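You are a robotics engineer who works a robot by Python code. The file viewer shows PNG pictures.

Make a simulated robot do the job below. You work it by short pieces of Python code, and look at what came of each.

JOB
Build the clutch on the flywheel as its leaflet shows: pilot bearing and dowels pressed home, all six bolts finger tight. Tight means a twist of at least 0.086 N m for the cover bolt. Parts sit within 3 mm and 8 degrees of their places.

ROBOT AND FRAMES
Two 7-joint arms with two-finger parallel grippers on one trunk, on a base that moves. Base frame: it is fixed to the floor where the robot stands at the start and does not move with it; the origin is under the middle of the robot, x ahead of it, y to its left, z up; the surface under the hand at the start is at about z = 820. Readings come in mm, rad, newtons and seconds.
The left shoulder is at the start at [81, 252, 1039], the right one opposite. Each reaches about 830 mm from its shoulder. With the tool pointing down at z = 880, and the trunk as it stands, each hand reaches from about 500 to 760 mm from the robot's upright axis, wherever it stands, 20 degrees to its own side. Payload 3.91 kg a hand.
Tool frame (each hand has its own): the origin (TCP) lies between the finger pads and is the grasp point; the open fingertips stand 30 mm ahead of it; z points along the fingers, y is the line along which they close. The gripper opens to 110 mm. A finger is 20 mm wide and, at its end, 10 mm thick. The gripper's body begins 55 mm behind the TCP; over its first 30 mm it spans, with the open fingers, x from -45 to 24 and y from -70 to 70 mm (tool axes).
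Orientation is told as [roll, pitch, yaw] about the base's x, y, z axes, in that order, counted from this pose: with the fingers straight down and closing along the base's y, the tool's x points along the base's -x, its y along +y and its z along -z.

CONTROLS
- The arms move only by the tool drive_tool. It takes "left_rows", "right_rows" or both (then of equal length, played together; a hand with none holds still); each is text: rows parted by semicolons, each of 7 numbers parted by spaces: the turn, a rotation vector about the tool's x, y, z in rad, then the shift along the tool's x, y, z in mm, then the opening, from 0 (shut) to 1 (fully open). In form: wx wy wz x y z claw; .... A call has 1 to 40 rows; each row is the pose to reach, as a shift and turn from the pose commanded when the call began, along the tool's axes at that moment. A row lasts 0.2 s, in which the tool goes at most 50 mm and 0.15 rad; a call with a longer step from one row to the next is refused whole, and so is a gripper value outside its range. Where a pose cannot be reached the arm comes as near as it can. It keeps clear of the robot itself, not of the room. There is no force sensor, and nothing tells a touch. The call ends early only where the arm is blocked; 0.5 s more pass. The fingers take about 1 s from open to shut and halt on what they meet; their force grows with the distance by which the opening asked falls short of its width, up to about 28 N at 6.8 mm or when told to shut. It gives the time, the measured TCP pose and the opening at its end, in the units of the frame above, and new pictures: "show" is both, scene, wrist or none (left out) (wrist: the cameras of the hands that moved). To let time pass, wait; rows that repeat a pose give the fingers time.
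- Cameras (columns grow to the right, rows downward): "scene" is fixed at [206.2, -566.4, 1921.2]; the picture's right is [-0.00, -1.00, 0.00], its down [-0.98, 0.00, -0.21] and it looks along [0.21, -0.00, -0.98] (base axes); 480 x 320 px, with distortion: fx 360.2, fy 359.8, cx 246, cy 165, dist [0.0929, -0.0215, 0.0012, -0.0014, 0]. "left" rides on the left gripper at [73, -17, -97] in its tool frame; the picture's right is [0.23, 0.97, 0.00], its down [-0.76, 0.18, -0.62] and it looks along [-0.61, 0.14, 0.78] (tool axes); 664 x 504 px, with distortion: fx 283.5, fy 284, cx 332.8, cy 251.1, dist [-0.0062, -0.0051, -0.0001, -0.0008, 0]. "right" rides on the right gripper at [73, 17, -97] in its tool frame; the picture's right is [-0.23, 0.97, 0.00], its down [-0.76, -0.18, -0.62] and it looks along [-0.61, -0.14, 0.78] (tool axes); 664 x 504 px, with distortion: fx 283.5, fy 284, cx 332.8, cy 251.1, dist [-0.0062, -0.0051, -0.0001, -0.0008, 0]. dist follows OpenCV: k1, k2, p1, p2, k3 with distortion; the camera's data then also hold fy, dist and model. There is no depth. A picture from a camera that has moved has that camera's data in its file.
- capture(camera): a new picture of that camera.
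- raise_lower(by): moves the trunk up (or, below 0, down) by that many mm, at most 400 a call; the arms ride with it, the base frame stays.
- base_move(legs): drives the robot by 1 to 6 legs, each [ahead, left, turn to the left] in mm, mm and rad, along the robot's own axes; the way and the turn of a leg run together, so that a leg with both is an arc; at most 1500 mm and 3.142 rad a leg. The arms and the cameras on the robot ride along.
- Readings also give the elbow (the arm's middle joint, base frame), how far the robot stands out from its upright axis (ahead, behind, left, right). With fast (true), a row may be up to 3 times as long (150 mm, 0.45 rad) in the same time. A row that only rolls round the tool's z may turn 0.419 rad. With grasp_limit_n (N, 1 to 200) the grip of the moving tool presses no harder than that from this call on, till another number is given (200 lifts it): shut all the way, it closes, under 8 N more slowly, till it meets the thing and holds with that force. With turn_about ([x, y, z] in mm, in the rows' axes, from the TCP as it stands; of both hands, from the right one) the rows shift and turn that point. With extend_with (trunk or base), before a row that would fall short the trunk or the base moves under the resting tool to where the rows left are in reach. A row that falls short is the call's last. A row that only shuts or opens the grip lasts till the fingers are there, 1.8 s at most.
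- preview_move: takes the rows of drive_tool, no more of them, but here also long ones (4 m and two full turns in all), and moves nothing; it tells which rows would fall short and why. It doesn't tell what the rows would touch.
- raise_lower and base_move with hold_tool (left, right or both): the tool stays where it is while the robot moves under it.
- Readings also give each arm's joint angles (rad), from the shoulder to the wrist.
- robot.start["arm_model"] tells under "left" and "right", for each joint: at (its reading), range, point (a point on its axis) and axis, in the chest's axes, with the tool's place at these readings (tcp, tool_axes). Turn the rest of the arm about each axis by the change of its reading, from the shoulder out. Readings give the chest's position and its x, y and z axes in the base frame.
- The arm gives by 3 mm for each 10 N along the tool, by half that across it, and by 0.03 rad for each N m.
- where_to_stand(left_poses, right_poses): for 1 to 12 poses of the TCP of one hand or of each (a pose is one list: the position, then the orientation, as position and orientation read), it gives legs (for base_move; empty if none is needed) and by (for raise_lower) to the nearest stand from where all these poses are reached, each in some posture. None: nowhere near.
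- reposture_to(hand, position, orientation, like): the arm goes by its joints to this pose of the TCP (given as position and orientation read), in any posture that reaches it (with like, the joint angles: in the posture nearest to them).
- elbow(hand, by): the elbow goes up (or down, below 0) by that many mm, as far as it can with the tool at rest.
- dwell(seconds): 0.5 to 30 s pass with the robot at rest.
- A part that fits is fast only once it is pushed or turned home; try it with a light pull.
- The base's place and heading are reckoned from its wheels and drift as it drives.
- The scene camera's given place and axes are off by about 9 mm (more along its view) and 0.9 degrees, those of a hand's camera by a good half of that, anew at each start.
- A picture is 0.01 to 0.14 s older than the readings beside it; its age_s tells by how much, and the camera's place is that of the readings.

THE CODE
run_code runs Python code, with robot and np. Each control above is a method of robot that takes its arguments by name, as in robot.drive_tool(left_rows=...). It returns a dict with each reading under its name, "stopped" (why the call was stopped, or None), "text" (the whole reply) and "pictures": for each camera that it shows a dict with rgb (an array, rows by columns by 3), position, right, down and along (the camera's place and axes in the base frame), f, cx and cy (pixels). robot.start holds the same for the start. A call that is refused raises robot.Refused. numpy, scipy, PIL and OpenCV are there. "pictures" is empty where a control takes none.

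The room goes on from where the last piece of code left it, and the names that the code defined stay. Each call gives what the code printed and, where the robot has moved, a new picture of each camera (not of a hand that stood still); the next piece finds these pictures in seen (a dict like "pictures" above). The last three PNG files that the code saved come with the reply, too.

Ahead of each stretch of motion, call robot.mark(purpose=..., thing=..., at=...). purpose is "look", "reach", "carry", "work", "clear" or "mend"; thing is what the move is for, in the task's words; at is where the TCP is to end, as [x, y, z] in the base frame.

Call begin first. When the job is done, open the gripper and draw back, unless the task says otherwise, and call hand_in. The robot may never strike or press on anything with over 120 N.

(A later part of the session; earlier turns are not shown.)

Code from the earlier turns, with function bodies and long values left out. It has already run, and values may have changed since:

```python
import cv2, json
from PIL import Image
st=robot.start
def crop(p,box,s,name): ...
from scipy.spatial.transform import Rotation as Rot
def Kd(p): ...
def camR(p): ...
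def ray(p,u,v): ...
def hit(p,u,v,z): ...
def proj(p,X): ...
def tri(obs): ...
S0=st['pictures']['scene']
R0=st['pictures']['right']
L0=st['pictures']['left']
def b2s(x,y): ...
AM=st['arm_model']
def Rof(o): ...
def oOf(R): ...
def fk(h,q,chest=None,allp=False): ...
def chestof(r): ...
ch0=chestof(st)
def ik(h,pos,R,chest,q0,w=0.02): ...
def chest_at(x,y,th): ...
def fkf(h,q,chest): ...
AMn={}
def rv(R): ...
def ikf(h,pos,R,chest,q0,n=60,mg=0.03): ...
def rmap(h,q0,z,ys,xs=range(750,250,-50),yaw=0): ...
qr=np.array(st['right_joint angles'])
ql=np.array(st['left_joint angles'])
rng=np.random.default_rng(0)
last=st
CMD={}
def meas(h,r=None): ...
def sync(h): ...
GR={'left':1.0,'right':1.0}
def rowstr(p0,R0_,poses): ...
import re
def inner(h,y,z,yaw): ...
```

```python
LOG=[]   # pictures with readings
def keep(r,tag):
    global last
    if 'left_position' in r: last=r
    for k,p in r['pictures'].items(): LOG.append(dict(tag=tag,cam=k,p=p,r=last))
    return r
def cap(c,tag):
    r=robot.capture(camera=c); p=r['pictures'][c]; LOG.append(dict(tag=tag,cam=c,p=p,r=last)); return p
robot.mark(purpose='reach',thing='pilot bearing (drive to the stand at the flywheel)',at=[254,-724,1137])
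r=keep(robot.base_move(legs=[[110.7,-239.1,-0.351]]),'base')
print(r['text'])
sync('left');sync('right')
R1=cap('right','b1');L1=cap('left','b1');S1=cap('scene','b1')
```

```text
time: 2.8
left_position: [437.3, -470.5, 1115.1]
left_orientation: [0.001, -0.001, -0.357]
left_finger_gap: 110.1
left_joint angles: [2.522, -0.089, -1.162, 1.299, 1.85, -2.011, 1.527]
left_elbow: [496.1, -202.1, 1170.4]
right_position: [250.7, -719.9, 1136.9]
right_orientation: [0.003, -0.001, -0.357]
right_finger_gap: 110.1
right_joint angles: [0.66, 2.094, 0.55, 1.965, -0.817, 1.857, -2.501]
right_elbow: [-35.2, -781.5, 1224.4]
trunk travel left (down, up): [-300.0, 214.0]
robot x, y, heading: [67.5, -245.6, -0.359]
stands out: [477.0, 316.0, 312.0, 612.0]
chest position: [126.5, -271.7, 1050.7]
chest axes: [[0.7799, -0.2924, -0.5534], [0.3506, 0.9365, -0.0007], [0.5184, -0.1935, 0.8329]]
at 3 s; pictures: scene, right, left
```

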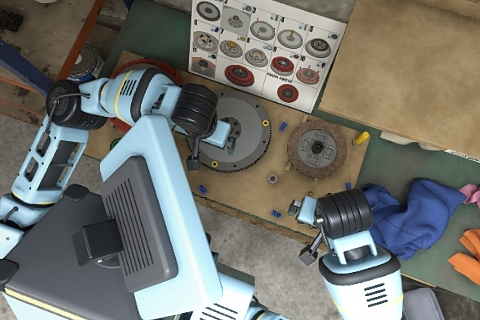

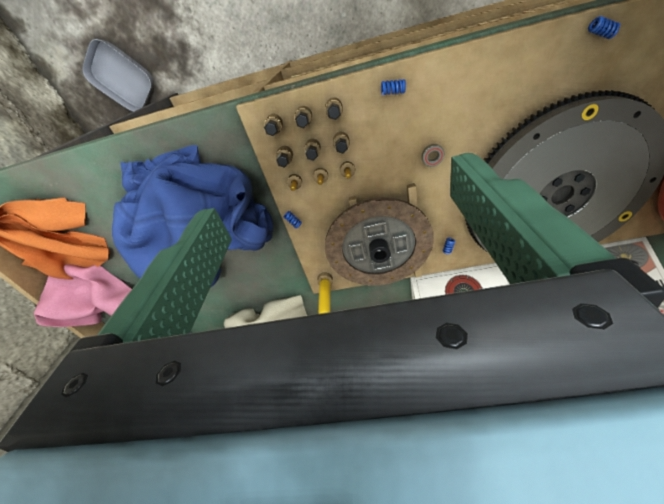

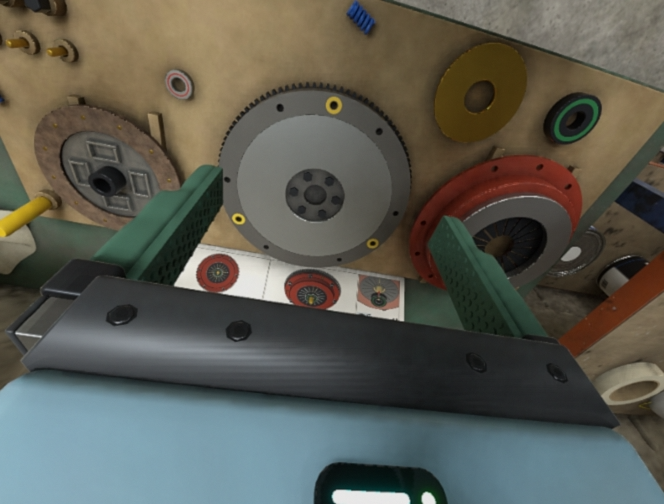

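```python
TH=-0.357; ZW=Rot.from_euler('z',TH).as_matrix(); OW=np.array([67.5,-245.6,0])
def toW(p): return ZW.T@(np.array(p,float)-OW)
def toB(p): return ZW@np.array(p,float)+OW
def meas(h,r=None):
    r=r or last; return toW(r[h+'_position']),ZW.T@Rof(r[h+'_orientation'])
def chestW(r=None):
    r=r or last;c,C=chestof(r);return toW(c),ZW.T@C
def picW(p):
    q=dict(p);q['position']=toW(p['position'])
    for k in('right','down','along'): q[k]=ZW.T@np.array(p[k])
    return q
sync('left');sync('right')
def RY(yaw,pitch=0,roll=0): return Rof([roll,pitch,yaw])
CAM0={}
for h,s in(('left',1),('right',-1)):
    p=st['pictures'][h];pp=np.array(st[h+'_position']);Rt=Rof(st[h+'_orientation'])
    al=np.array([-0.6066,0.1418*s,0.7823]);ri=np.array([0.2278*s,0.9737,0]);al/=np.linalg.norm(al);ri-=al*(ri@al);ri/=np.linalg.norm(ri)
    CAM0[h]=(np.array([73,-17.*s,-97]),np.stack([ri,np.cross(al,ri),al],1))
CAL={'left':np.zeros(6),'right':np.zeros(6)}
def camat(h,p,R,cal=None):
    cal=CAL[h] if cal is None else cal
    t,C=CAM0[h];C=R@cv2.Rodrigues(np.array(cal[3:],float))[0]@C
    return dict(position=p+R@(t+cal[:3]),right=C[:,0],down=C[:,1],along=C[:,2],f=283.5,fy=284.,cx=332.8,cy=251.1,dist=np.array([-0.0062,-0.0051,-0.0001,-0.0008,0]))
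def plan(p0,R0_,g0,wps,v=42,w=0.135,blend=40,acc=16,vend=None):
    """wps: list of (pos,R,grip[,vmax]); rounded polyline, eased; returns row poses"""
    P=[np.array(p0,float)];RR=[R0_];G=[g0];V=[]
    for wp in wps:
        P.append(np.array(wp[0],float));RR.append(wp[1]);G.append(wp[2]);V.append(wp[3] if len(wp)>3 else v)
    Rv=[np.zeros(3)]
    pts=[];rots=[];gs=[];vs=[]
    for i in range(len(V)):
        d=rv(RR[i+1]@RR[i].T);L=max(np.linalg.norm(P[i+1]-P[i]),np.linalg.norm(d)*v/w,1e-3);n=max(2,int(np.ceil(L)))
        for k in range(n):
            f=k/n;pts.append(P[i]*(1-f)+P[i+1]*f);rots.append(cv2.Rodrigues(d*f)[0]@RR[i]);gs.append(G[i]*(1-f)+G[i+1]*f);vs.append(V[i])
    pts.append(P[-1]);rots.append(RR[-1]);gs.append(G[-1]);vs.append(V[-1])
    pts=np.array(pts);N=len(pts);sm=pts.copy();rs=[]
    Q=Rot.from_matrix(np.array(rots)).as_quat()
    for i in range(1,N):
        if Q[i]@Q[i-1]<0:Q[i]*=-1
    Qs=Q.copy()
    for i in range(N):
        b=int(min(blend,i,N-1-i));sm[i]=pts[i-b:i+b+1].mean(0);Qs[i]=Q[i-b:i+b+1].mean(0)
    Rs=Rot.from_quat(Qs)
    ds=np.maximum(np.linalg.norm(np.diff(sm,axis=0),axis=1),(Rs[1:]*Rs[:-1].inv()).magnitude()*v/w)+1e-6
    sp=np.array(vs,float);sp[0]=acc/3;sp[-1]=vend or acc/4
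    for i in range(1,N): sp[i]=min(sp[i],np.sqrt(sp[i-1]**2+2*acc*ds[i-1]))
    for i in range(N-2,-1,-1): sp[i]=min(sp[i],np.sqrt(sp[i+1]**2+2*acc*ds[i]))
    T=np.r_[0,np.cumsum(ds/(0.5*(sp[1:]+sp[:-1])))];n=max(1,int(np.ceil(T[-1])))
    out=[]
    for t in np.linspace(0,T[-1],n+1)[1:]:
        x=np.interp(t,T,np.arange(N));i=min(int(x),N-2);f=x-i
        out.append((sm[i]*(1-f)+sm[i+1]*f,Rot.from_quat(Qs[i]*(1-f)+Qs[i+1]*f).as_matrix(),float(np.clip(gs[i]*(1-f)+gs[i+1]*f,0,1))))
    return out
def report(h):
    p,R=meas(h);pc,Rc=CMD[h]
    print(h,'t',last['time'],'pos',p,'rpy',np.round(oOf(R),3).tolist(),'gap',last[h+'_finger_gap'],'dev',p-pc,np.round(rv(R@Rc.T),3).tolist(),'q',last[h+'_joint angles'])
def drive(rows,tag='',quiet=False,**kw):
    a={h+'_rows':rowstr(*CMD[h],rows[h]) for h in rows}
    r=keep(robot.drive_tool(**a,**kw),tag)
    for h in rows:
        CMD[h]=(np.array(rows[h][-1][0],float),rows[h][-1][1]);GR[h]=rows[h][-1][2]
        if not quiet: report(h)
    if r['stopped']: print('STOPPED',r['stopped'],r['text'][:400])
    return r
def go(h,wps,tag='',kw={},**k):
    return drive({h:plan(*CMD[h],GR[h],wps,**k)},tag,**kw)
def prev(h,wps,**k):
    rows=plan(*CMD[h],GR[h],wps,**k);r=robot.preview_move(**{h+'_rows':rowstr(*CMD[h],rows)});print(len(rows),r['text'])
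def mark(purpose,thing,at): robot.mark(purpose=purpose,thing=thing,at=[float(round(x,1)) for x in toB(at)])
leaf=np.array([[700,125,820],[700,-305,820],[880,-305,1050],[880,125,1050],[546,-77,845]],float)
for p,R in(([570,10,1090],RY(-0.1,-0.62)),([590,0,1080],RY(-0.35,-0.7)),([480,240,1060],RY(-0.9,-0.6))):
    print(proj(camat('left',np.array(p,float),R),leaf).round().tolist(),R[:,2])
prev('left',[([590,0,1080],RY(-0.35,-0.7),1),([480,240,1060],RY(-0.9,-0.6),1)])
crop(L1,(170,220,430,330),5,'a.png');crop(L1,(0,0,420,290),3,'b.png');crop(R1,(230,60,480,320),5,'c.png')
```

```text
[[451.0, 75.0], [75.0, 8.0], [107.0, 249.0], [392.0, 292.0], [248.0, -166.0]] [ 0.58 -0.06 -0.81]
[[527.0, 18.0], [136.0, 38.0], [185.0, 254.0], [463.0, 288.0], [244.0, -203.0]] [ 0.61 -0.22 -0.76]
[[391.0, 152.0], [237.0, 210.0], [277.0, 315.0], [435.0, 325.0], [224.0, 154.0]] [ 0.35 -0.44 -0.83]
14 every row is in reach
at 3 s; pictures: scene, a.png, b.png, c.png
```

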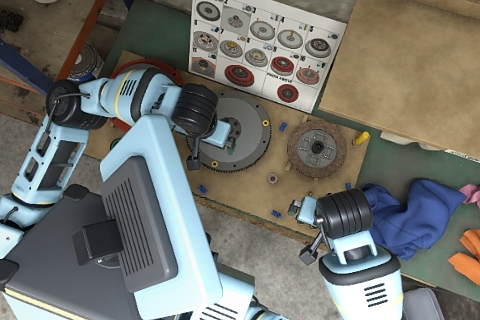

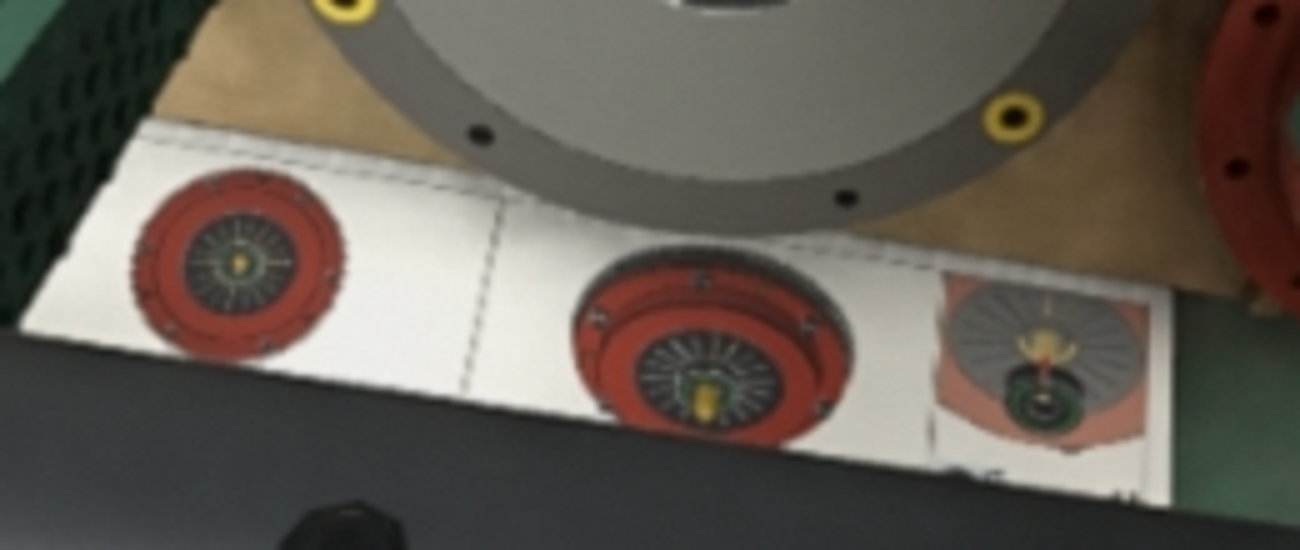

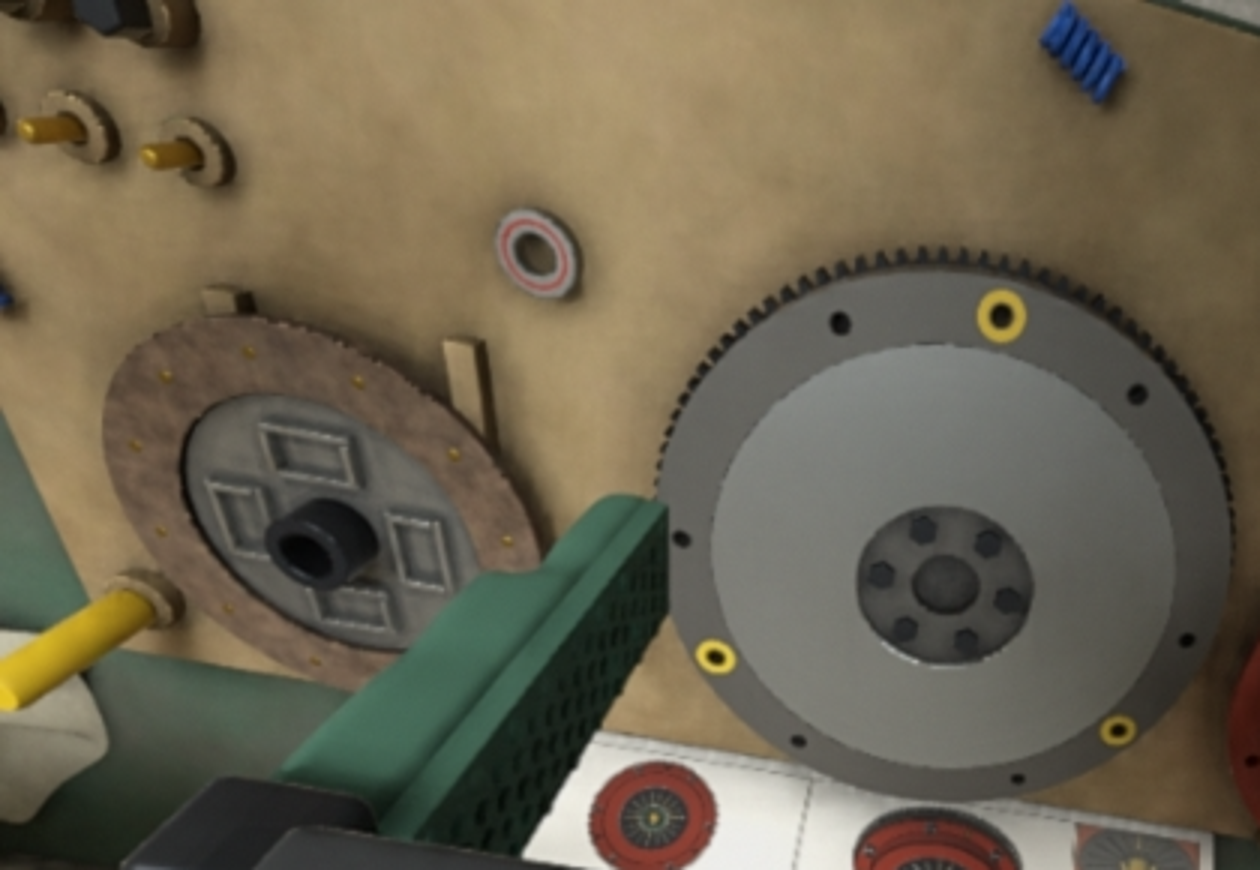

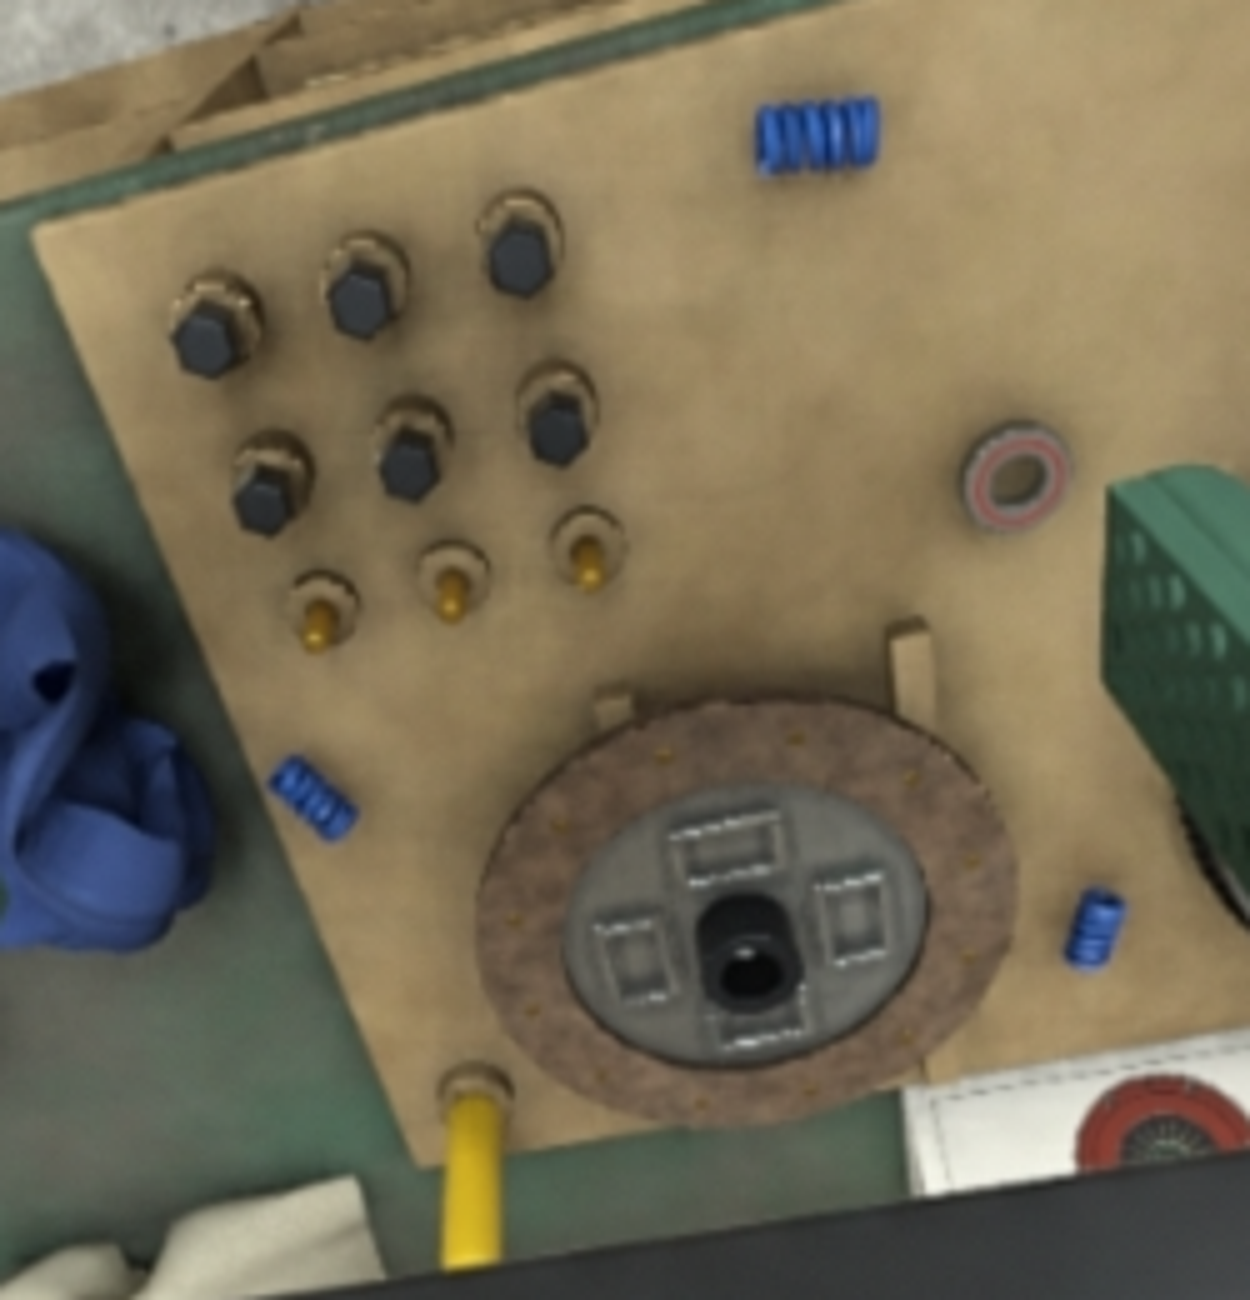

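```python
mark('look','leaflet',[600,20,1080])
r=go('left',[([600,20,1080],RY(-0.33,-0.64),1)])
L2=cap('left','leaf')
im=Image.fromarray(L2['rgb']).crop((90,0,560,330)).rotate(180);im.resize((im.width*4,im.height*4),Image.LANCZOS).save('a.png')
```

```text
left t 4.8 pos [ 599.18   17.17 1078.5 ] rpy [-0.001, -0.637, -0.331] gap 110.1 dev [-0.82 -2.83 -1.5 ] [0.0, 0.003, -0.002] q [2.438, 0.332, -1.358, 1.576, 1.33, -1.491, 0.929]
at 5 s; pictures: scene, left, a.png
```

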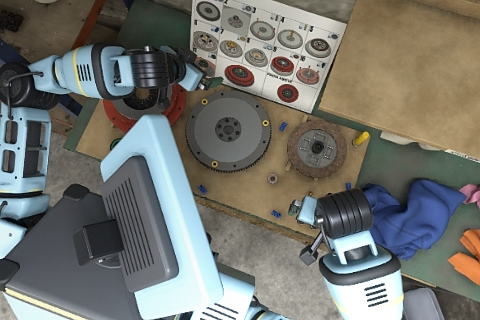

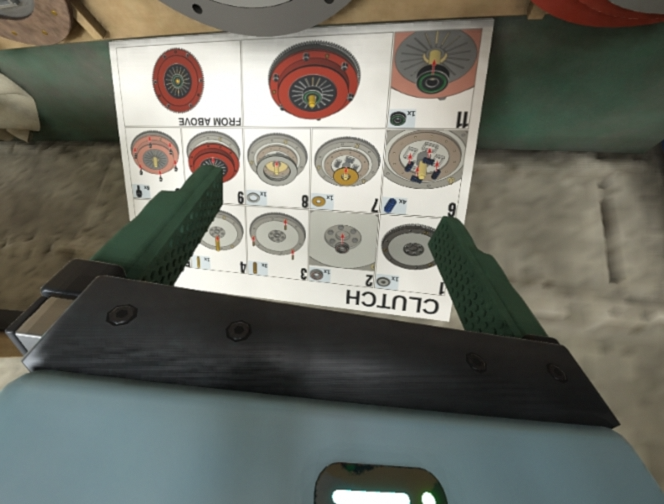

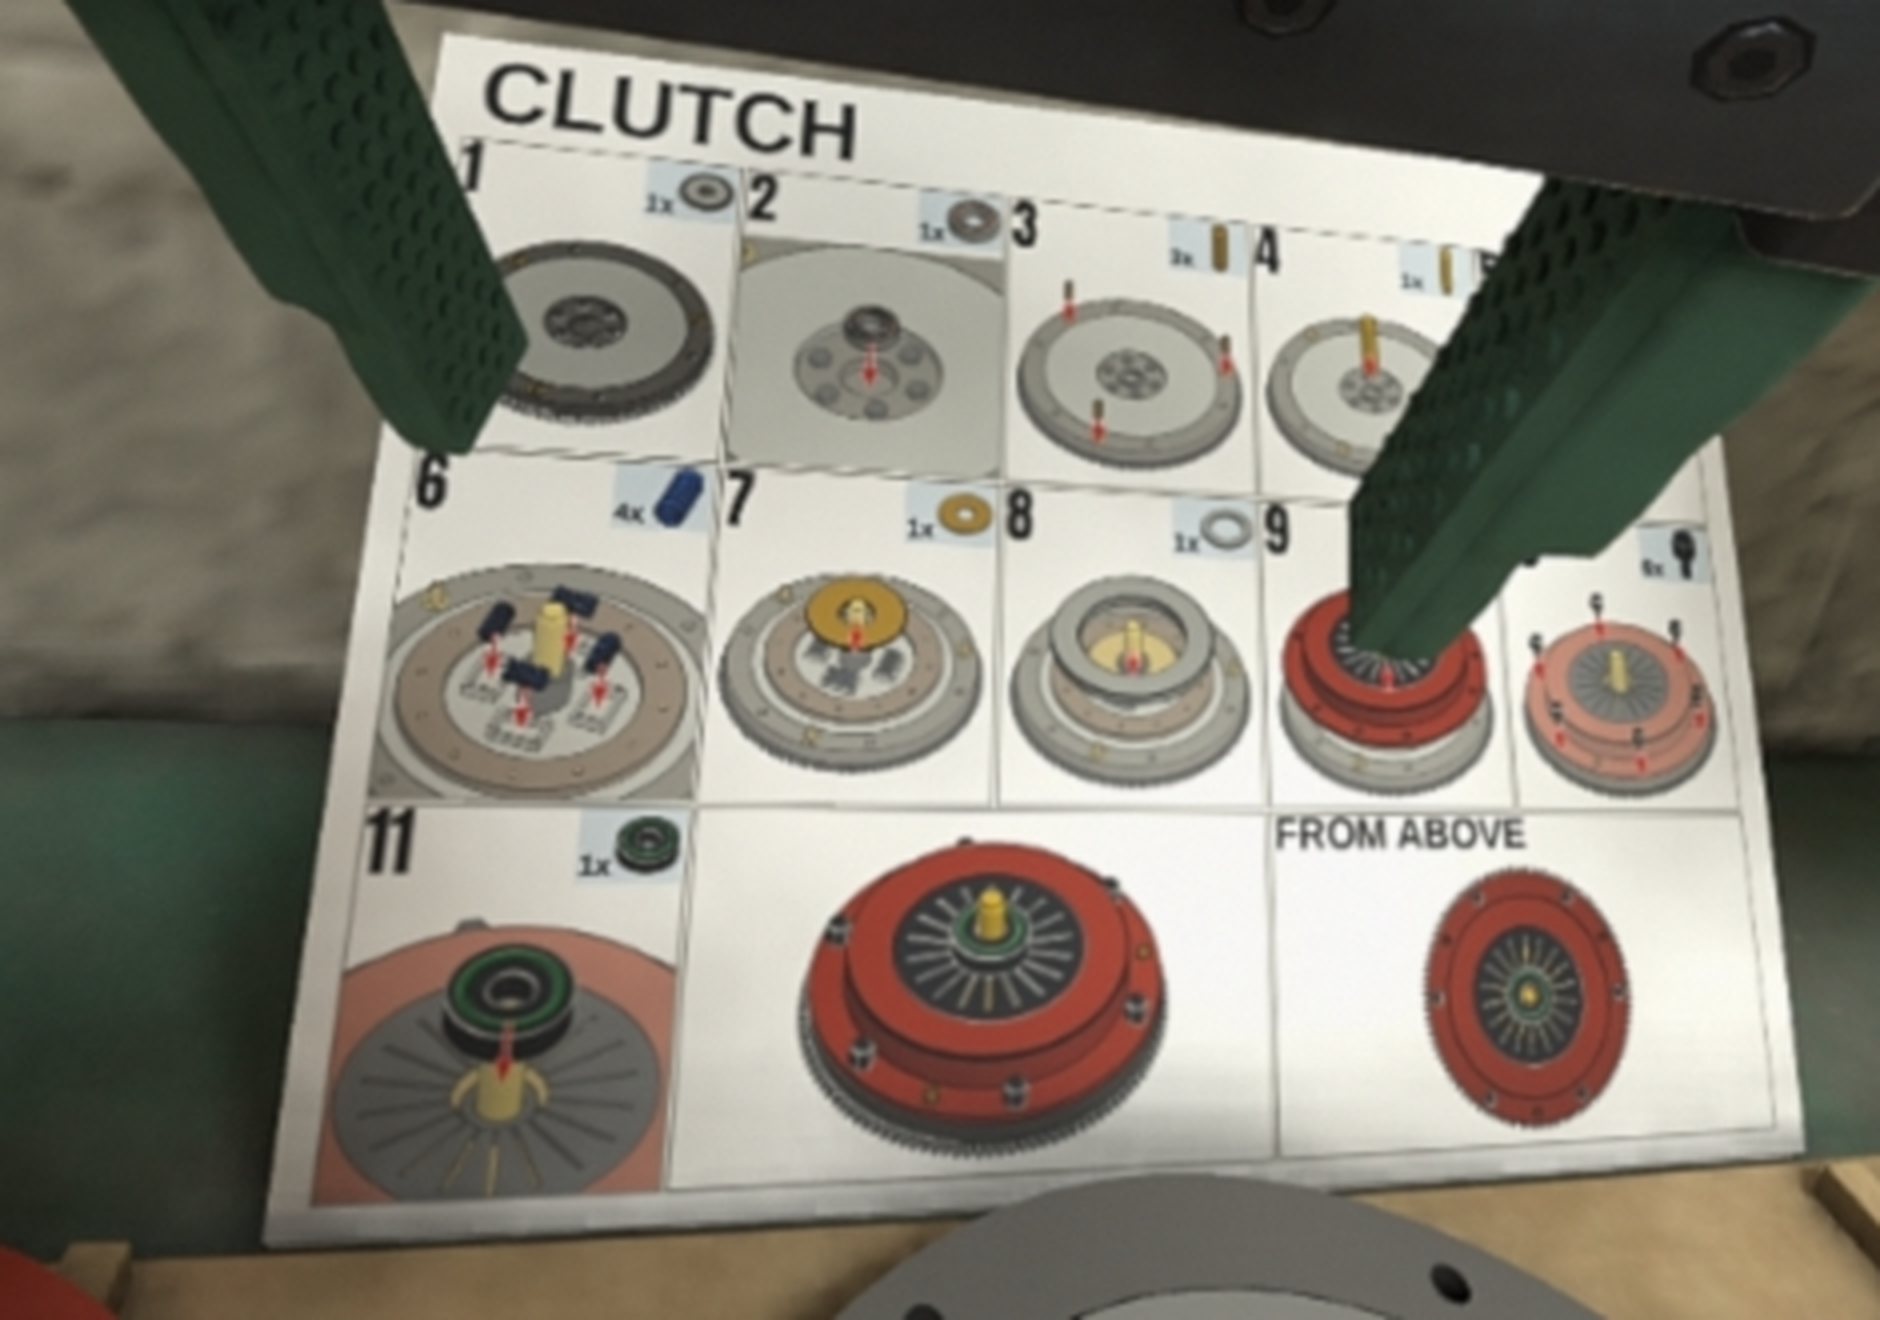

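```python
def fkcheck(h):
    p,R,_,_=fkf(h,last[h+'_joint angles'],chestW());pm,Rm=meas(h);print(h,'meas-fk',pm-p,np.round(rv(Rm@R.T),4).tolist())
fkcheck('left');print(chestW(),last['robot x, y, heading'])
mark('clear','left hand to its own side, by the retainer plate',[470,230,1050])
r=go('left',[([470,230,1050],RY(-1.0,-0.45),1)])
fkcheck('left');fkcheck('right');print(chestW(),last['robot x, y, heading'])
L3=cap('left','park')
R1w,L1w=picW(R1),picW(L1)
print('pilot',tri([(R1w,230+1016/5-.5,60+478/5-.5),(L1w,535/3-.5,252/3-.5)]))
print('dowA',tri([(R1w,590,112),(L1w,1001/3-.5,316/3-.5)]))
```

```text
left meas-fk [-0.76  0.37  0.53] [-0.0014, -0.002, -0.0028]
(array([  64.82,   -4.11, 1049.5 ]), array([[ 0.83,  0.  ,  0.55],
       [-0.  ,  1.  , -0.  ],
       [-0.55,  0.  ,  0.83]])) [67.6, -246.0, -0.359]
left t 6.0 pos [ 564.15   71.88 1073.8 ] rpy [0.022, -0.597, -0.523] gap 110.1 dev [  94.15 -158.12   23.8 ] [-0.088, -0.121, 0.487] q [2.396, 0.538, -1.288, 1.778, 1.44, -1.494, 0.747]
STOPPED stopped in row 4 (left hand): the arm was blocked; the commanded pose is now the measured one time: 6.0
left_position: [621.2, -375.4, 1073.8]
left_orientation: [0.022, -0.597, -0.88]
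left_finger_gap: 110.1
left_joint angles: [2.396, 0.538, -1.288, 1.778, 1.44, -1.494, 0.747]
left_elbow: [553.3, -5.9, 1118.9]
right_position: [250.1, -721.6, 1136.5]
right_orientation: [0.003, -0.001, -0.357]
right_finger_gap: 110.1
right_joint angles: [0.66, 2.094, 0.55, 1.963, -0.817, 1.859, -2.501]
right_
left meas-fk [ 0.35 -0.36  0.95] [0.0022, -0.0011, 0.0016]
right meas-fk [-0.13  0.29 -0.57] [0.0036, 0.0002, 0.0025]
(array([  64.35,   -4.28, 1049.8 ]), array([[ 0.83,  0.  ,  0.55],
       [-0.  ,  1.  , -0.  ],
       [-0.55,  0.  ,  0.83]])) [67.6, -246.0, -0.359]
pilot (array([ 438.95, -258.88,  838.92]), [np.float64(4.074811938714279), np.float64(4.074811938714449)])
dowA (array([414.33, -81.35, 869.93]), [np.float64(4.01289800425558), np.float64(4.012898004255603)])
at 6 s; pictures: scene, left
```

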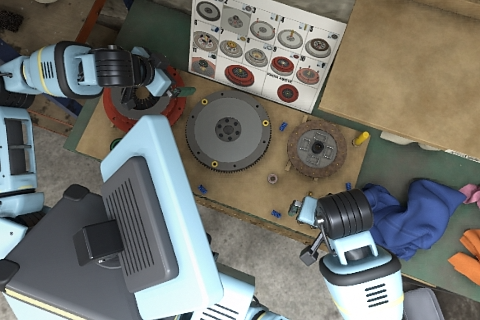

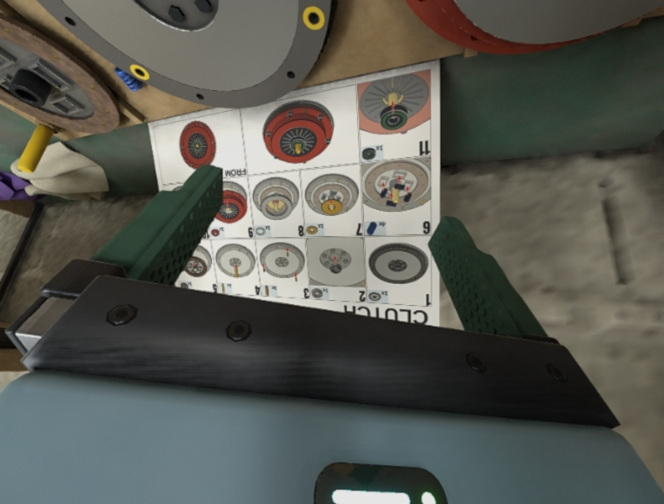

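```python
sync('left')
print(r['text'])
S2=cap('scene','blk')
a=np.hstack([S0['rgb'][:200,:160],S1['rgb'][:200,:160],S2['rgb'][:200,:160]])
crop(a,(0,0,480,200),4,'a.png')
crop(L0,(230,60,664,440),3,'b.png')
crop(L1,(450,100,664,460),4,'c.png')
print(toW(last['left_elbow']))
```

```text
time: 6.0
left_position: [621.2, -375.4, 1073.8]
left_orientation: [0.022, -0.597, -0.88]
left_finger_gap: 110.1
left_joint angles: [2.396, 0.538, -1.288, 1.778, 1.44, -1.494, 0.747]
left_elbow: [553.3, -5.9, 1118.9]
right_position: [250.1, -721.6, 1136.5]
right_orientation: [0.003, -0.001, -0.357]
right_finger_gap: 110.1
right_joint angles: [0.66, 2.094, 0.55, 1.963, -0.817, 1.859, -2.501]
right_elbow: [-31.5, -780.0, 1220.8]
left joints allow a turn about the tool's z of: [3.665, -2.269]
trunk travel left (down, up): [-300.0, 214.0]
robot x, y, heading: [67.6, -246.0, -0.359]
stands out: [616.0, 316.0, 468.0, 613.0]
chest position: [126.3, -272.1, 1049.8]
chest axes: [[0.7801, -0.2921, -0.5533], [0.3508, 0.9364, 0.0003], [0.518, -0.1944, 0.833]]
stopped in row 4 (left hand): the arm was blocked; the commanded pose is now the measured one
[ 371.4   394.36 1118.9 ]
at 6 s; pictures: a.png, b.png, c.png
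```

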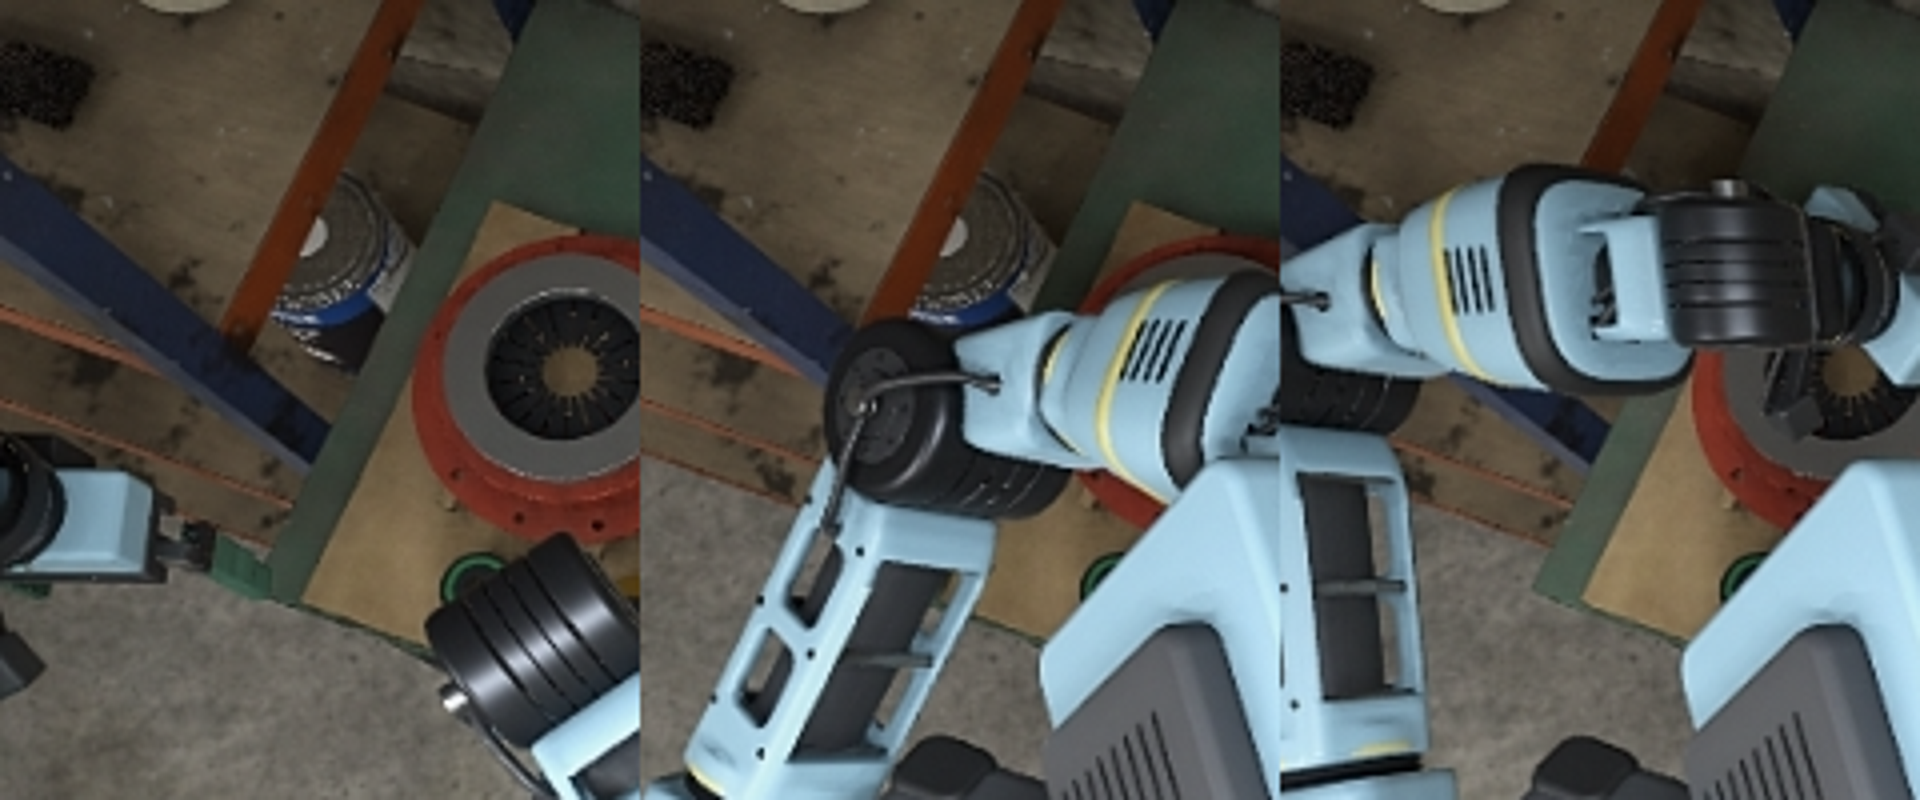

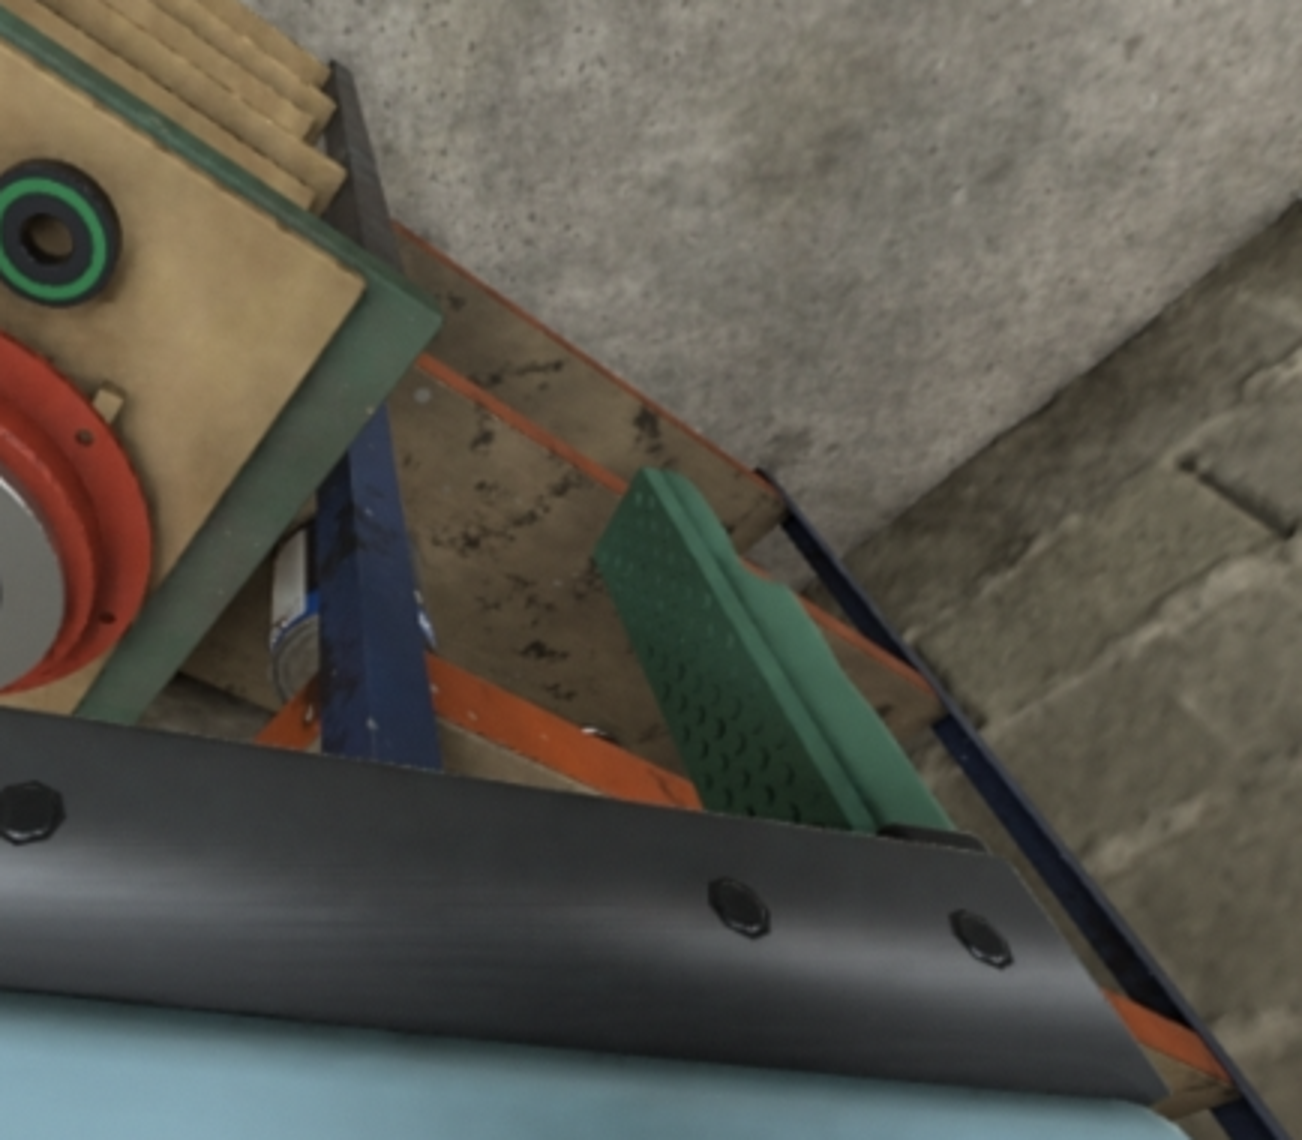

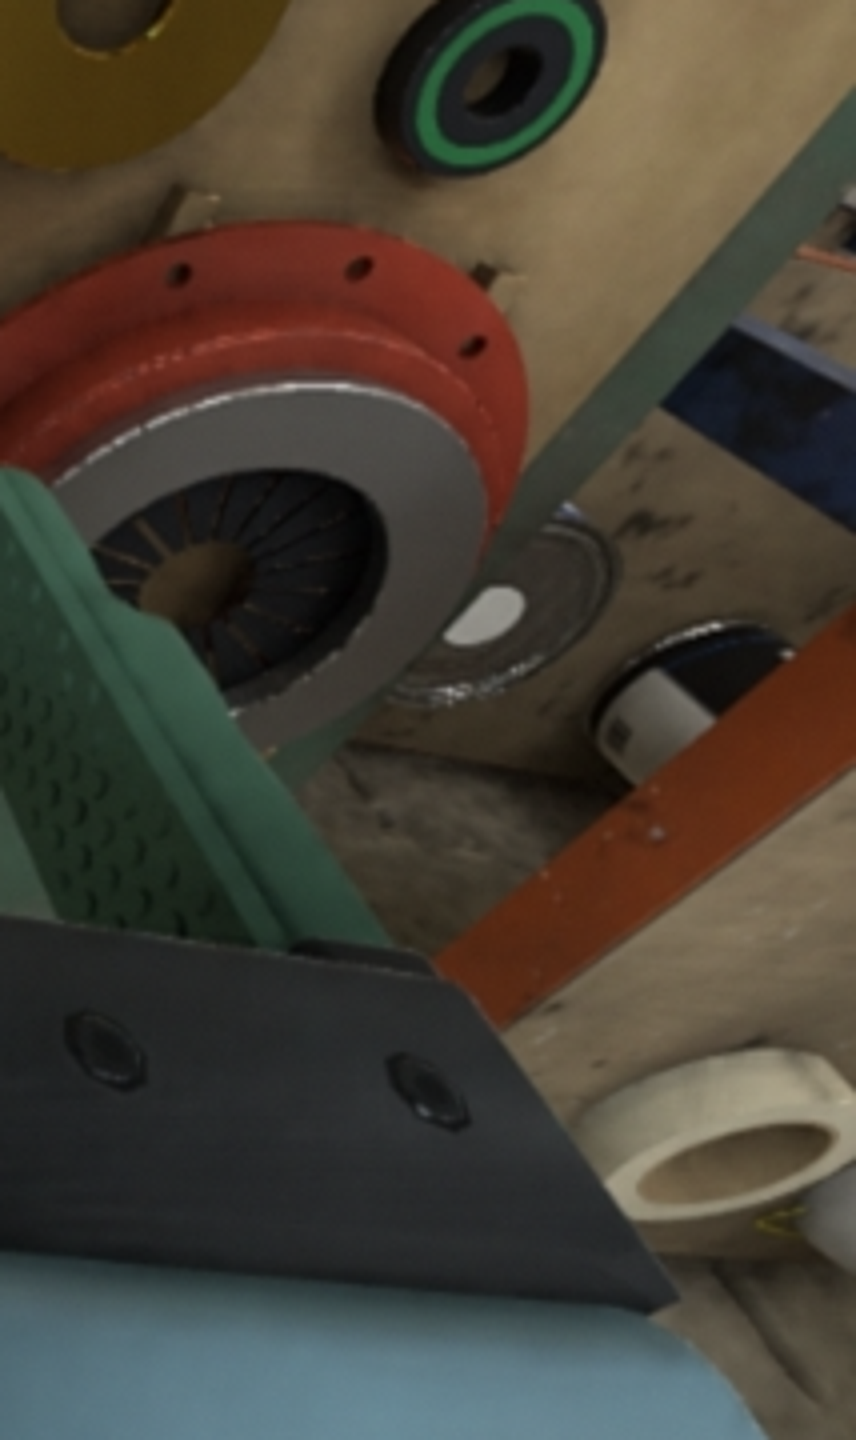

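```python
S0w,L0w,R0w=picW(S0),picW(L0),picW(R0)
def tri2(obs):
    A=[];b=[]
    for p,u,v in obs:
        r=ray(p,u,v);n=np.array([-r[1],r[0]]);n/=np.linalg.norm(n);A.append(n);b.append(n@p['position'][:2])
    return np.linalg.lstsq(np.array(A),np.array(b),rcond=None)[0]
print('corner',tri2([(L0w,230+355/3,60+440/3),(L0w,230+365/3,60+740/3),(S0w,2,58),(S0w,76,116),(L1w,450+735/4,100+325/4)]))
print('back edge',tri2([(L0w,230+320/3,60+700/3),(S0w,2,39),(L1w,450+665/4,100+408/4)]))
print('left edge',tri2([(L0w,230+438/3,60+740/3),(S0w,2,66)]))
print('shelf corner',tri([(S0w,56,82),(L0w,230+322/3,60+715/3)]))
print('bench corner',hit(L0w,230+442/3,60+320/3,815),hit(S0w,64,147,815))
chW=chestW();q=np.array(last['left_joint angles']);P=fkf('left',q,chW)[2];print(P)
for nm,(u,v),z in[('gold',(480,92),832),('rel',(577,118),838),('cover',(499,245),870)]: print(nm,hit(L1w,u,v,z))
def elbows(h,pos,R,ch,q0):
    # sweep the self-motion
    q,e=ikf(h,np.array(pos,float),R,ch,q0,150);out=[]
    if e>1: print('no ik',e);return
    for sg in(1,-1):
        qq=q.copy();prevn=None
        for k in range(40):
            p,Rt,P,A=fkf(h,qq,ch);J=np.r_[np.cross(A,p-P).T,200*A.T];n=np.linalg.svd(J)[2][-1]
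            if prevn is None: n*=sg
            elif n@prevn<0:n=-n
            prevn=n;q2,e=ikf(h,np.array(pos,float),R,ch,qq+0.15*n)
            if e>1 or np.linalg.norm(q2-qq)<0.05:break
            qq=q2;out.append((sg*(k+1),qq,fkf(h,qq,ch)[2][3]))
    out.append((0,q,fkf(h,q,ch)[2][3]));out.sort(key=lambda o:o[0]);return out
for pos in([570,220,880],[570,150,890],[410,110,840],[400,270,840]):
    print(pos)
    for k,qq,el in elbows('left',pos,RY(0),chW,q)[::3]: print('  ',k,qq,el)
```

```text
corner [436.95 419.3 ]
back edge [471.69 415.73]
left edge [443.73 466.57]
shelf corner (array([489.27, 431.74, 911.47]), [np.float64(1.4022620172601865), np.float64(1.40226201726015)])
bench corner [312.13 381.77 815.  ] [326.13 381.31 815.  ]
[[  81.28  177.69 1038.79]
 [  81.38  247.69 1038.81]
 [ 164.76  298.67 1059.13]
 [ 371.64  393.01 1118.09]
 [ 421.37  313.2  1159.6 ]
 [ 469.47  122.5  1230.03]
 [ 496.73  107.95 1184.56]]
gold [371.54  86.53 832.  ]
rel [368.09 216.87 838.  ]
cover [548.4  208.01 870.  ]
[570, 220, 880]
   -11 [ 2.82  0.43 -2.54  1.59  2.27 -1.03  0.66] [ 340.15  370.28 1211.04]
   -8 [ 2.69  0.56 -2.28  1.59  2.04 -1.19  0.78] [ 344.73  405.55 1170.64]
   -5 [ 2.51  0.66 -1.99  1.59  1.85 -1.37  0.85] [ 349.1   429.   1123.09]
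   -2 [ 2.3   0.7  -1.68  1.59  1.68 -1.55  0.89] [ 352.85  439.36 1073.76]
   1 [ 2.08  0.69 -1.37  1.59  1.52 -1.73  0.89] [ 355.92  437.61 1024.22]
   4 [ 1.88  0.63 -1.06  1.59  1.34 -1.91  0.87] [358.27 423.51 974.98]
[570, 150, 890]
   -12 [ 2.84  0.24 -2.54  1.55  2.4  -1.    0.71] [ 350.67  310.84 1226.3 ]
   -9 [ 2.74  0.36 -2.34  1.55  2.19 -1.13  0.83] [ 359.87  343.9  1196.42]
   -6 [ 2.58  0.47 -2.07  1.55  1.96 -1.3   0.93] [ 369.66  373.79 1151.26]
   -3 [ 2.38  0.53 -1.78  1.55  1.77 -1.49  0.99] [ 377.24  390.23 1100.48]
   0 [ 2.18  0.54 -1.48  1.55  1.59 -1.67  1.01] [ 382.15  392.98 1047.8 ]
   3 [ 1.98  0.5  -1.18  1.55  1.4  -1.87  1.  ] [384.4  381.72 995.54]
[410, 110, 840]
   -12 [ 2.94  0.24 -2.47  2.16  2.08 -0.72  1.32] [ 330.88  308.98 1252.48]
   -9 [ 2.79  0.39 -2.3   2.16  1.9  -0.91  1.44] [ 348.26  353.04 1210.08]
   -6 [ 2.58  0.52 -2.06  2.16  1.75 -1.15  1.51] [ 362.28  390.3  1150.21]
   -3 [ 2.34  0.6  -1.8   2.16  1.63 -1.38  1.53] [ 369.19  410.9  1085.52]
   0 [ 2.09  0.62 -1.52  2.16  1.53 -1.61  1.54] [ 369.53  415.85 1020.17]
   3 [ 1.84  0.58 -1.25  2.16  1.42 -1.83  1.51] [363.6  405.83 955.14]
[400, 270, 840]
   -10 [ 2.93  0.92 -2.52  2.29  1.74 -1.08  1.11] [ 253.09  501.96 1171.12]
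   -7 [ 2.7   1.05 -2.23  2.29  1.65 -1.27  1.14] [ 250.04  524.93 1118.42]
   -4 [ 2.43  1.12 -1.91  2.29  1.6  -1.42  1.15] [ 248.15  534.98 1074.87]
   -1 [ 2.15  1.14 -1.59  2.29  1.55 -1.55  1.15] [ 246.89  537.95 1036.69]
   2 [ 1.87  1.13 -1.27  2.29  1.5  -1.68  1.14] [246.01 535.7  998.81]
   5 [ 1.59  1.07 -0.95  2.29  1.44 -1.83  1.13] [245.47 526.8  956.18]
   8 [ 1.39  0.97 -0.7   2.29  1.38 -1.98  1.1 ] [245.44 510.63 913.89]
at 6 s; pictures: none, as the robot has not moved
```

```python
POST=np.array([[437,417],[480,417],[480,466],[437,466]],float)
def postd(p): 
    return float(np.hypot(max(437-p[0],0,p[0]-480),max(417-p[1],0,p[1]-466)))
def armclear(q=None,ch=None):
    P=fkf('left',last['left_joint angles'] if q is None else q,ch or chestW())[2]
    return 'elbow %s clear %.0f forearm %.0f'%(P[3],postd(P[3]),min(postd(P[3]*(1-f)+P[5]*f) for f in np.linspace(0.25,1,12)))
mark('mend','left elbow away from the rack post',meas('left')[0])
r=keep(robot.elbow(hand='left',by=110),'');print(r['stopped'],r['text'][-200:]);report('left');print(armclear())
r=robot.preview_move(left_rows=rowstr(*CMD['left'],plan(*CMD['left'],1,[([430,210,1010],RY(-1.15,-0.4),1)])));print({k:v for k,v in r.items() if k!='pictures'})
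q=np.array(last['left_joint angles'])
for p,R,g in plan(*CMD['left'],1,[([430,210,1010],RY(-1.15,-0.4),1)]):
    q,e=ikf('left',p,R,chestW(),q);print(p,q,round(e,1),armclear(q))
```

```text
None : [67.6, -246.0, -0.359]
stands out: [617.0, 315.0, 466.0, 613.0]
chest position: [127.1, -271.6, 1051.2]
chest axes: [[0.7803, -0.2923, -0.5529], [0.3508, 0.9364, -0.0001], [0.5178, -0.1939, 0.8332]]
left t 7.6 pos [ 564.91   72.7  1072.3 ] rpy [0.019, -0.595, -0.522] gap 110.1 dev [ 0.76  0.82 -1.5 ] [-0.001, 0.003, -0.001] q [2.878, 0.522, -1.918, 1.778, 1.785, -1.044, 0.73]
elbow [ 316.1   389.6  1232.24] clear 124 forearm 125
{'stopped': None, 'text': 'every row is in reach', 'every row is in reach': ''}
[ 557.15   79.09 1070.47] [ 2.88  0.55 -1.91  1.81  1.79 -1.05  0.7 ] 0.2 elbow [ 312.18  398.74 1230.02] clear 126 forearm 121
[ 542.2    94.49 1063.36] [ 2.88  0.62 -1.91  1.87  1.82 -1.05  0.61] 0.0 elbow [ 304.62  418.52 1222.2 ] clear 132 forearm 115
[ 519.88  117.46 1052.75] [ 2.87  0.72 -1.9   1.95  1.86 -1.07  0.48] 0.0 elbow [ 291.99  445.95 1209.04] clear 145 forearm 112
[ 496.07  141.98 1041.42] [ 2.86  0.82 -1.89  2.02  1.91 -1.11  0.33] 0.0 elbow [ 276.8   472.39 1193.54] clear 160 forearm 111
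[ 472.25  166.5  1030.1 ] [ 2.85  0.92 -1.88  2.09  1.96 -1.15  0.17] 0.0 elbow [ 259.96  495.85 1177.08] clear 180 forearm 110
[ 450.44  188.95 1019.72] [ 2.85  1.01 -1.87  2.14  2.   -1.2   0.03] 0.0 elbow [ 243.22  514.71 1161.55] clear 200 forearm 110
[ 436.25  203.57 1012.97] [ 2.84  1.07 -1.87  2.17  2.03 -1.24 -0.06] 0.0 elbow [ 231.76  525.66 1151.32] clear 214 forearm 110
[ 430.  210. 1010.] [ 2.84  1.09 -1.87  2.18  2.04 -1.26 -0.1 ] 0.2 elbow [ 226.58  530.15 1146.78] clear 220 forearm 110
at 8 s; pictures: scene
```

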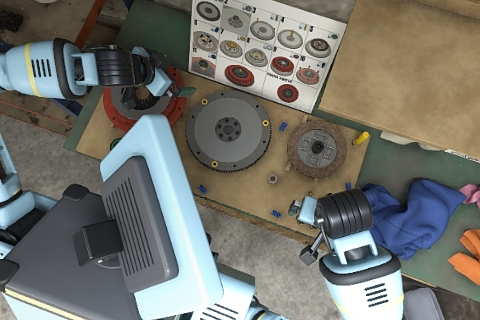

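```python
mark('clear','left hand to its own side, above the retainer plate',[420,190,1010])
r=go('left',[([420,190,1010],RY(-1.1,-0.35),1)],v=32)
print(armclear())
L4=cap('left','park2')
# right arm: postures for the pilot bearing
chW=chestW()
for k,qq,el in elbows('right',[445,-270,930],RY(0),chW,[2.4,0.7,-1.8,1.9,1.7,-1.4,1.0])[::2]: print(k,qq,el)
```

```text
left t 9.7 pos [ 419.55  191.17 1010.  ] rpy [-0.001, -0.345, -1.1] gap 110.1 dev [-0.45  1.17  0.  ] [0.004, 0.003, -0.0] q [2.632, 1.038, -1.602, 2.204, 1.96, -1.386, 0.096]
elbow [ 256.08  518.53 1126.75] clear 188 forearm 117
-5 [ 2.94  0.9  -2.26  2.09  1.95 -1.33  0.98] [ 253.63 -504.07 1182.4 ]
-3 [ 2.81  0.96 -2.1   2.09  1.9  -1.42  1.01] [ 259.1  -513.77 1156.36]
-1 [ 2.64  1.   -1.89  2.09  1.84 -1.53  1.05] [ 265.73 -521.27 1125.53]
1 [ 2.47  1.02 -1.68  2.09  1.79 -1.63  1.07] [ 272.13 -524.68 1096.4 ]
3 [ 2.29  1.02 -1.46  2.09  1.74 -1.72  1.09] [ 278.52 -524.7  1067.88]
5 [ 2.11  1.   -1.25  2.09  1.69 -1.83  1.1 ] [ 285.17 -521.31 1038.76]
7 [ 1.94  0.96 -1.04  2.09  1.64 -1.94  1.12] [ 292.35 -513.79 1007.9 ]
at 10 s; pictures: scene, left
```

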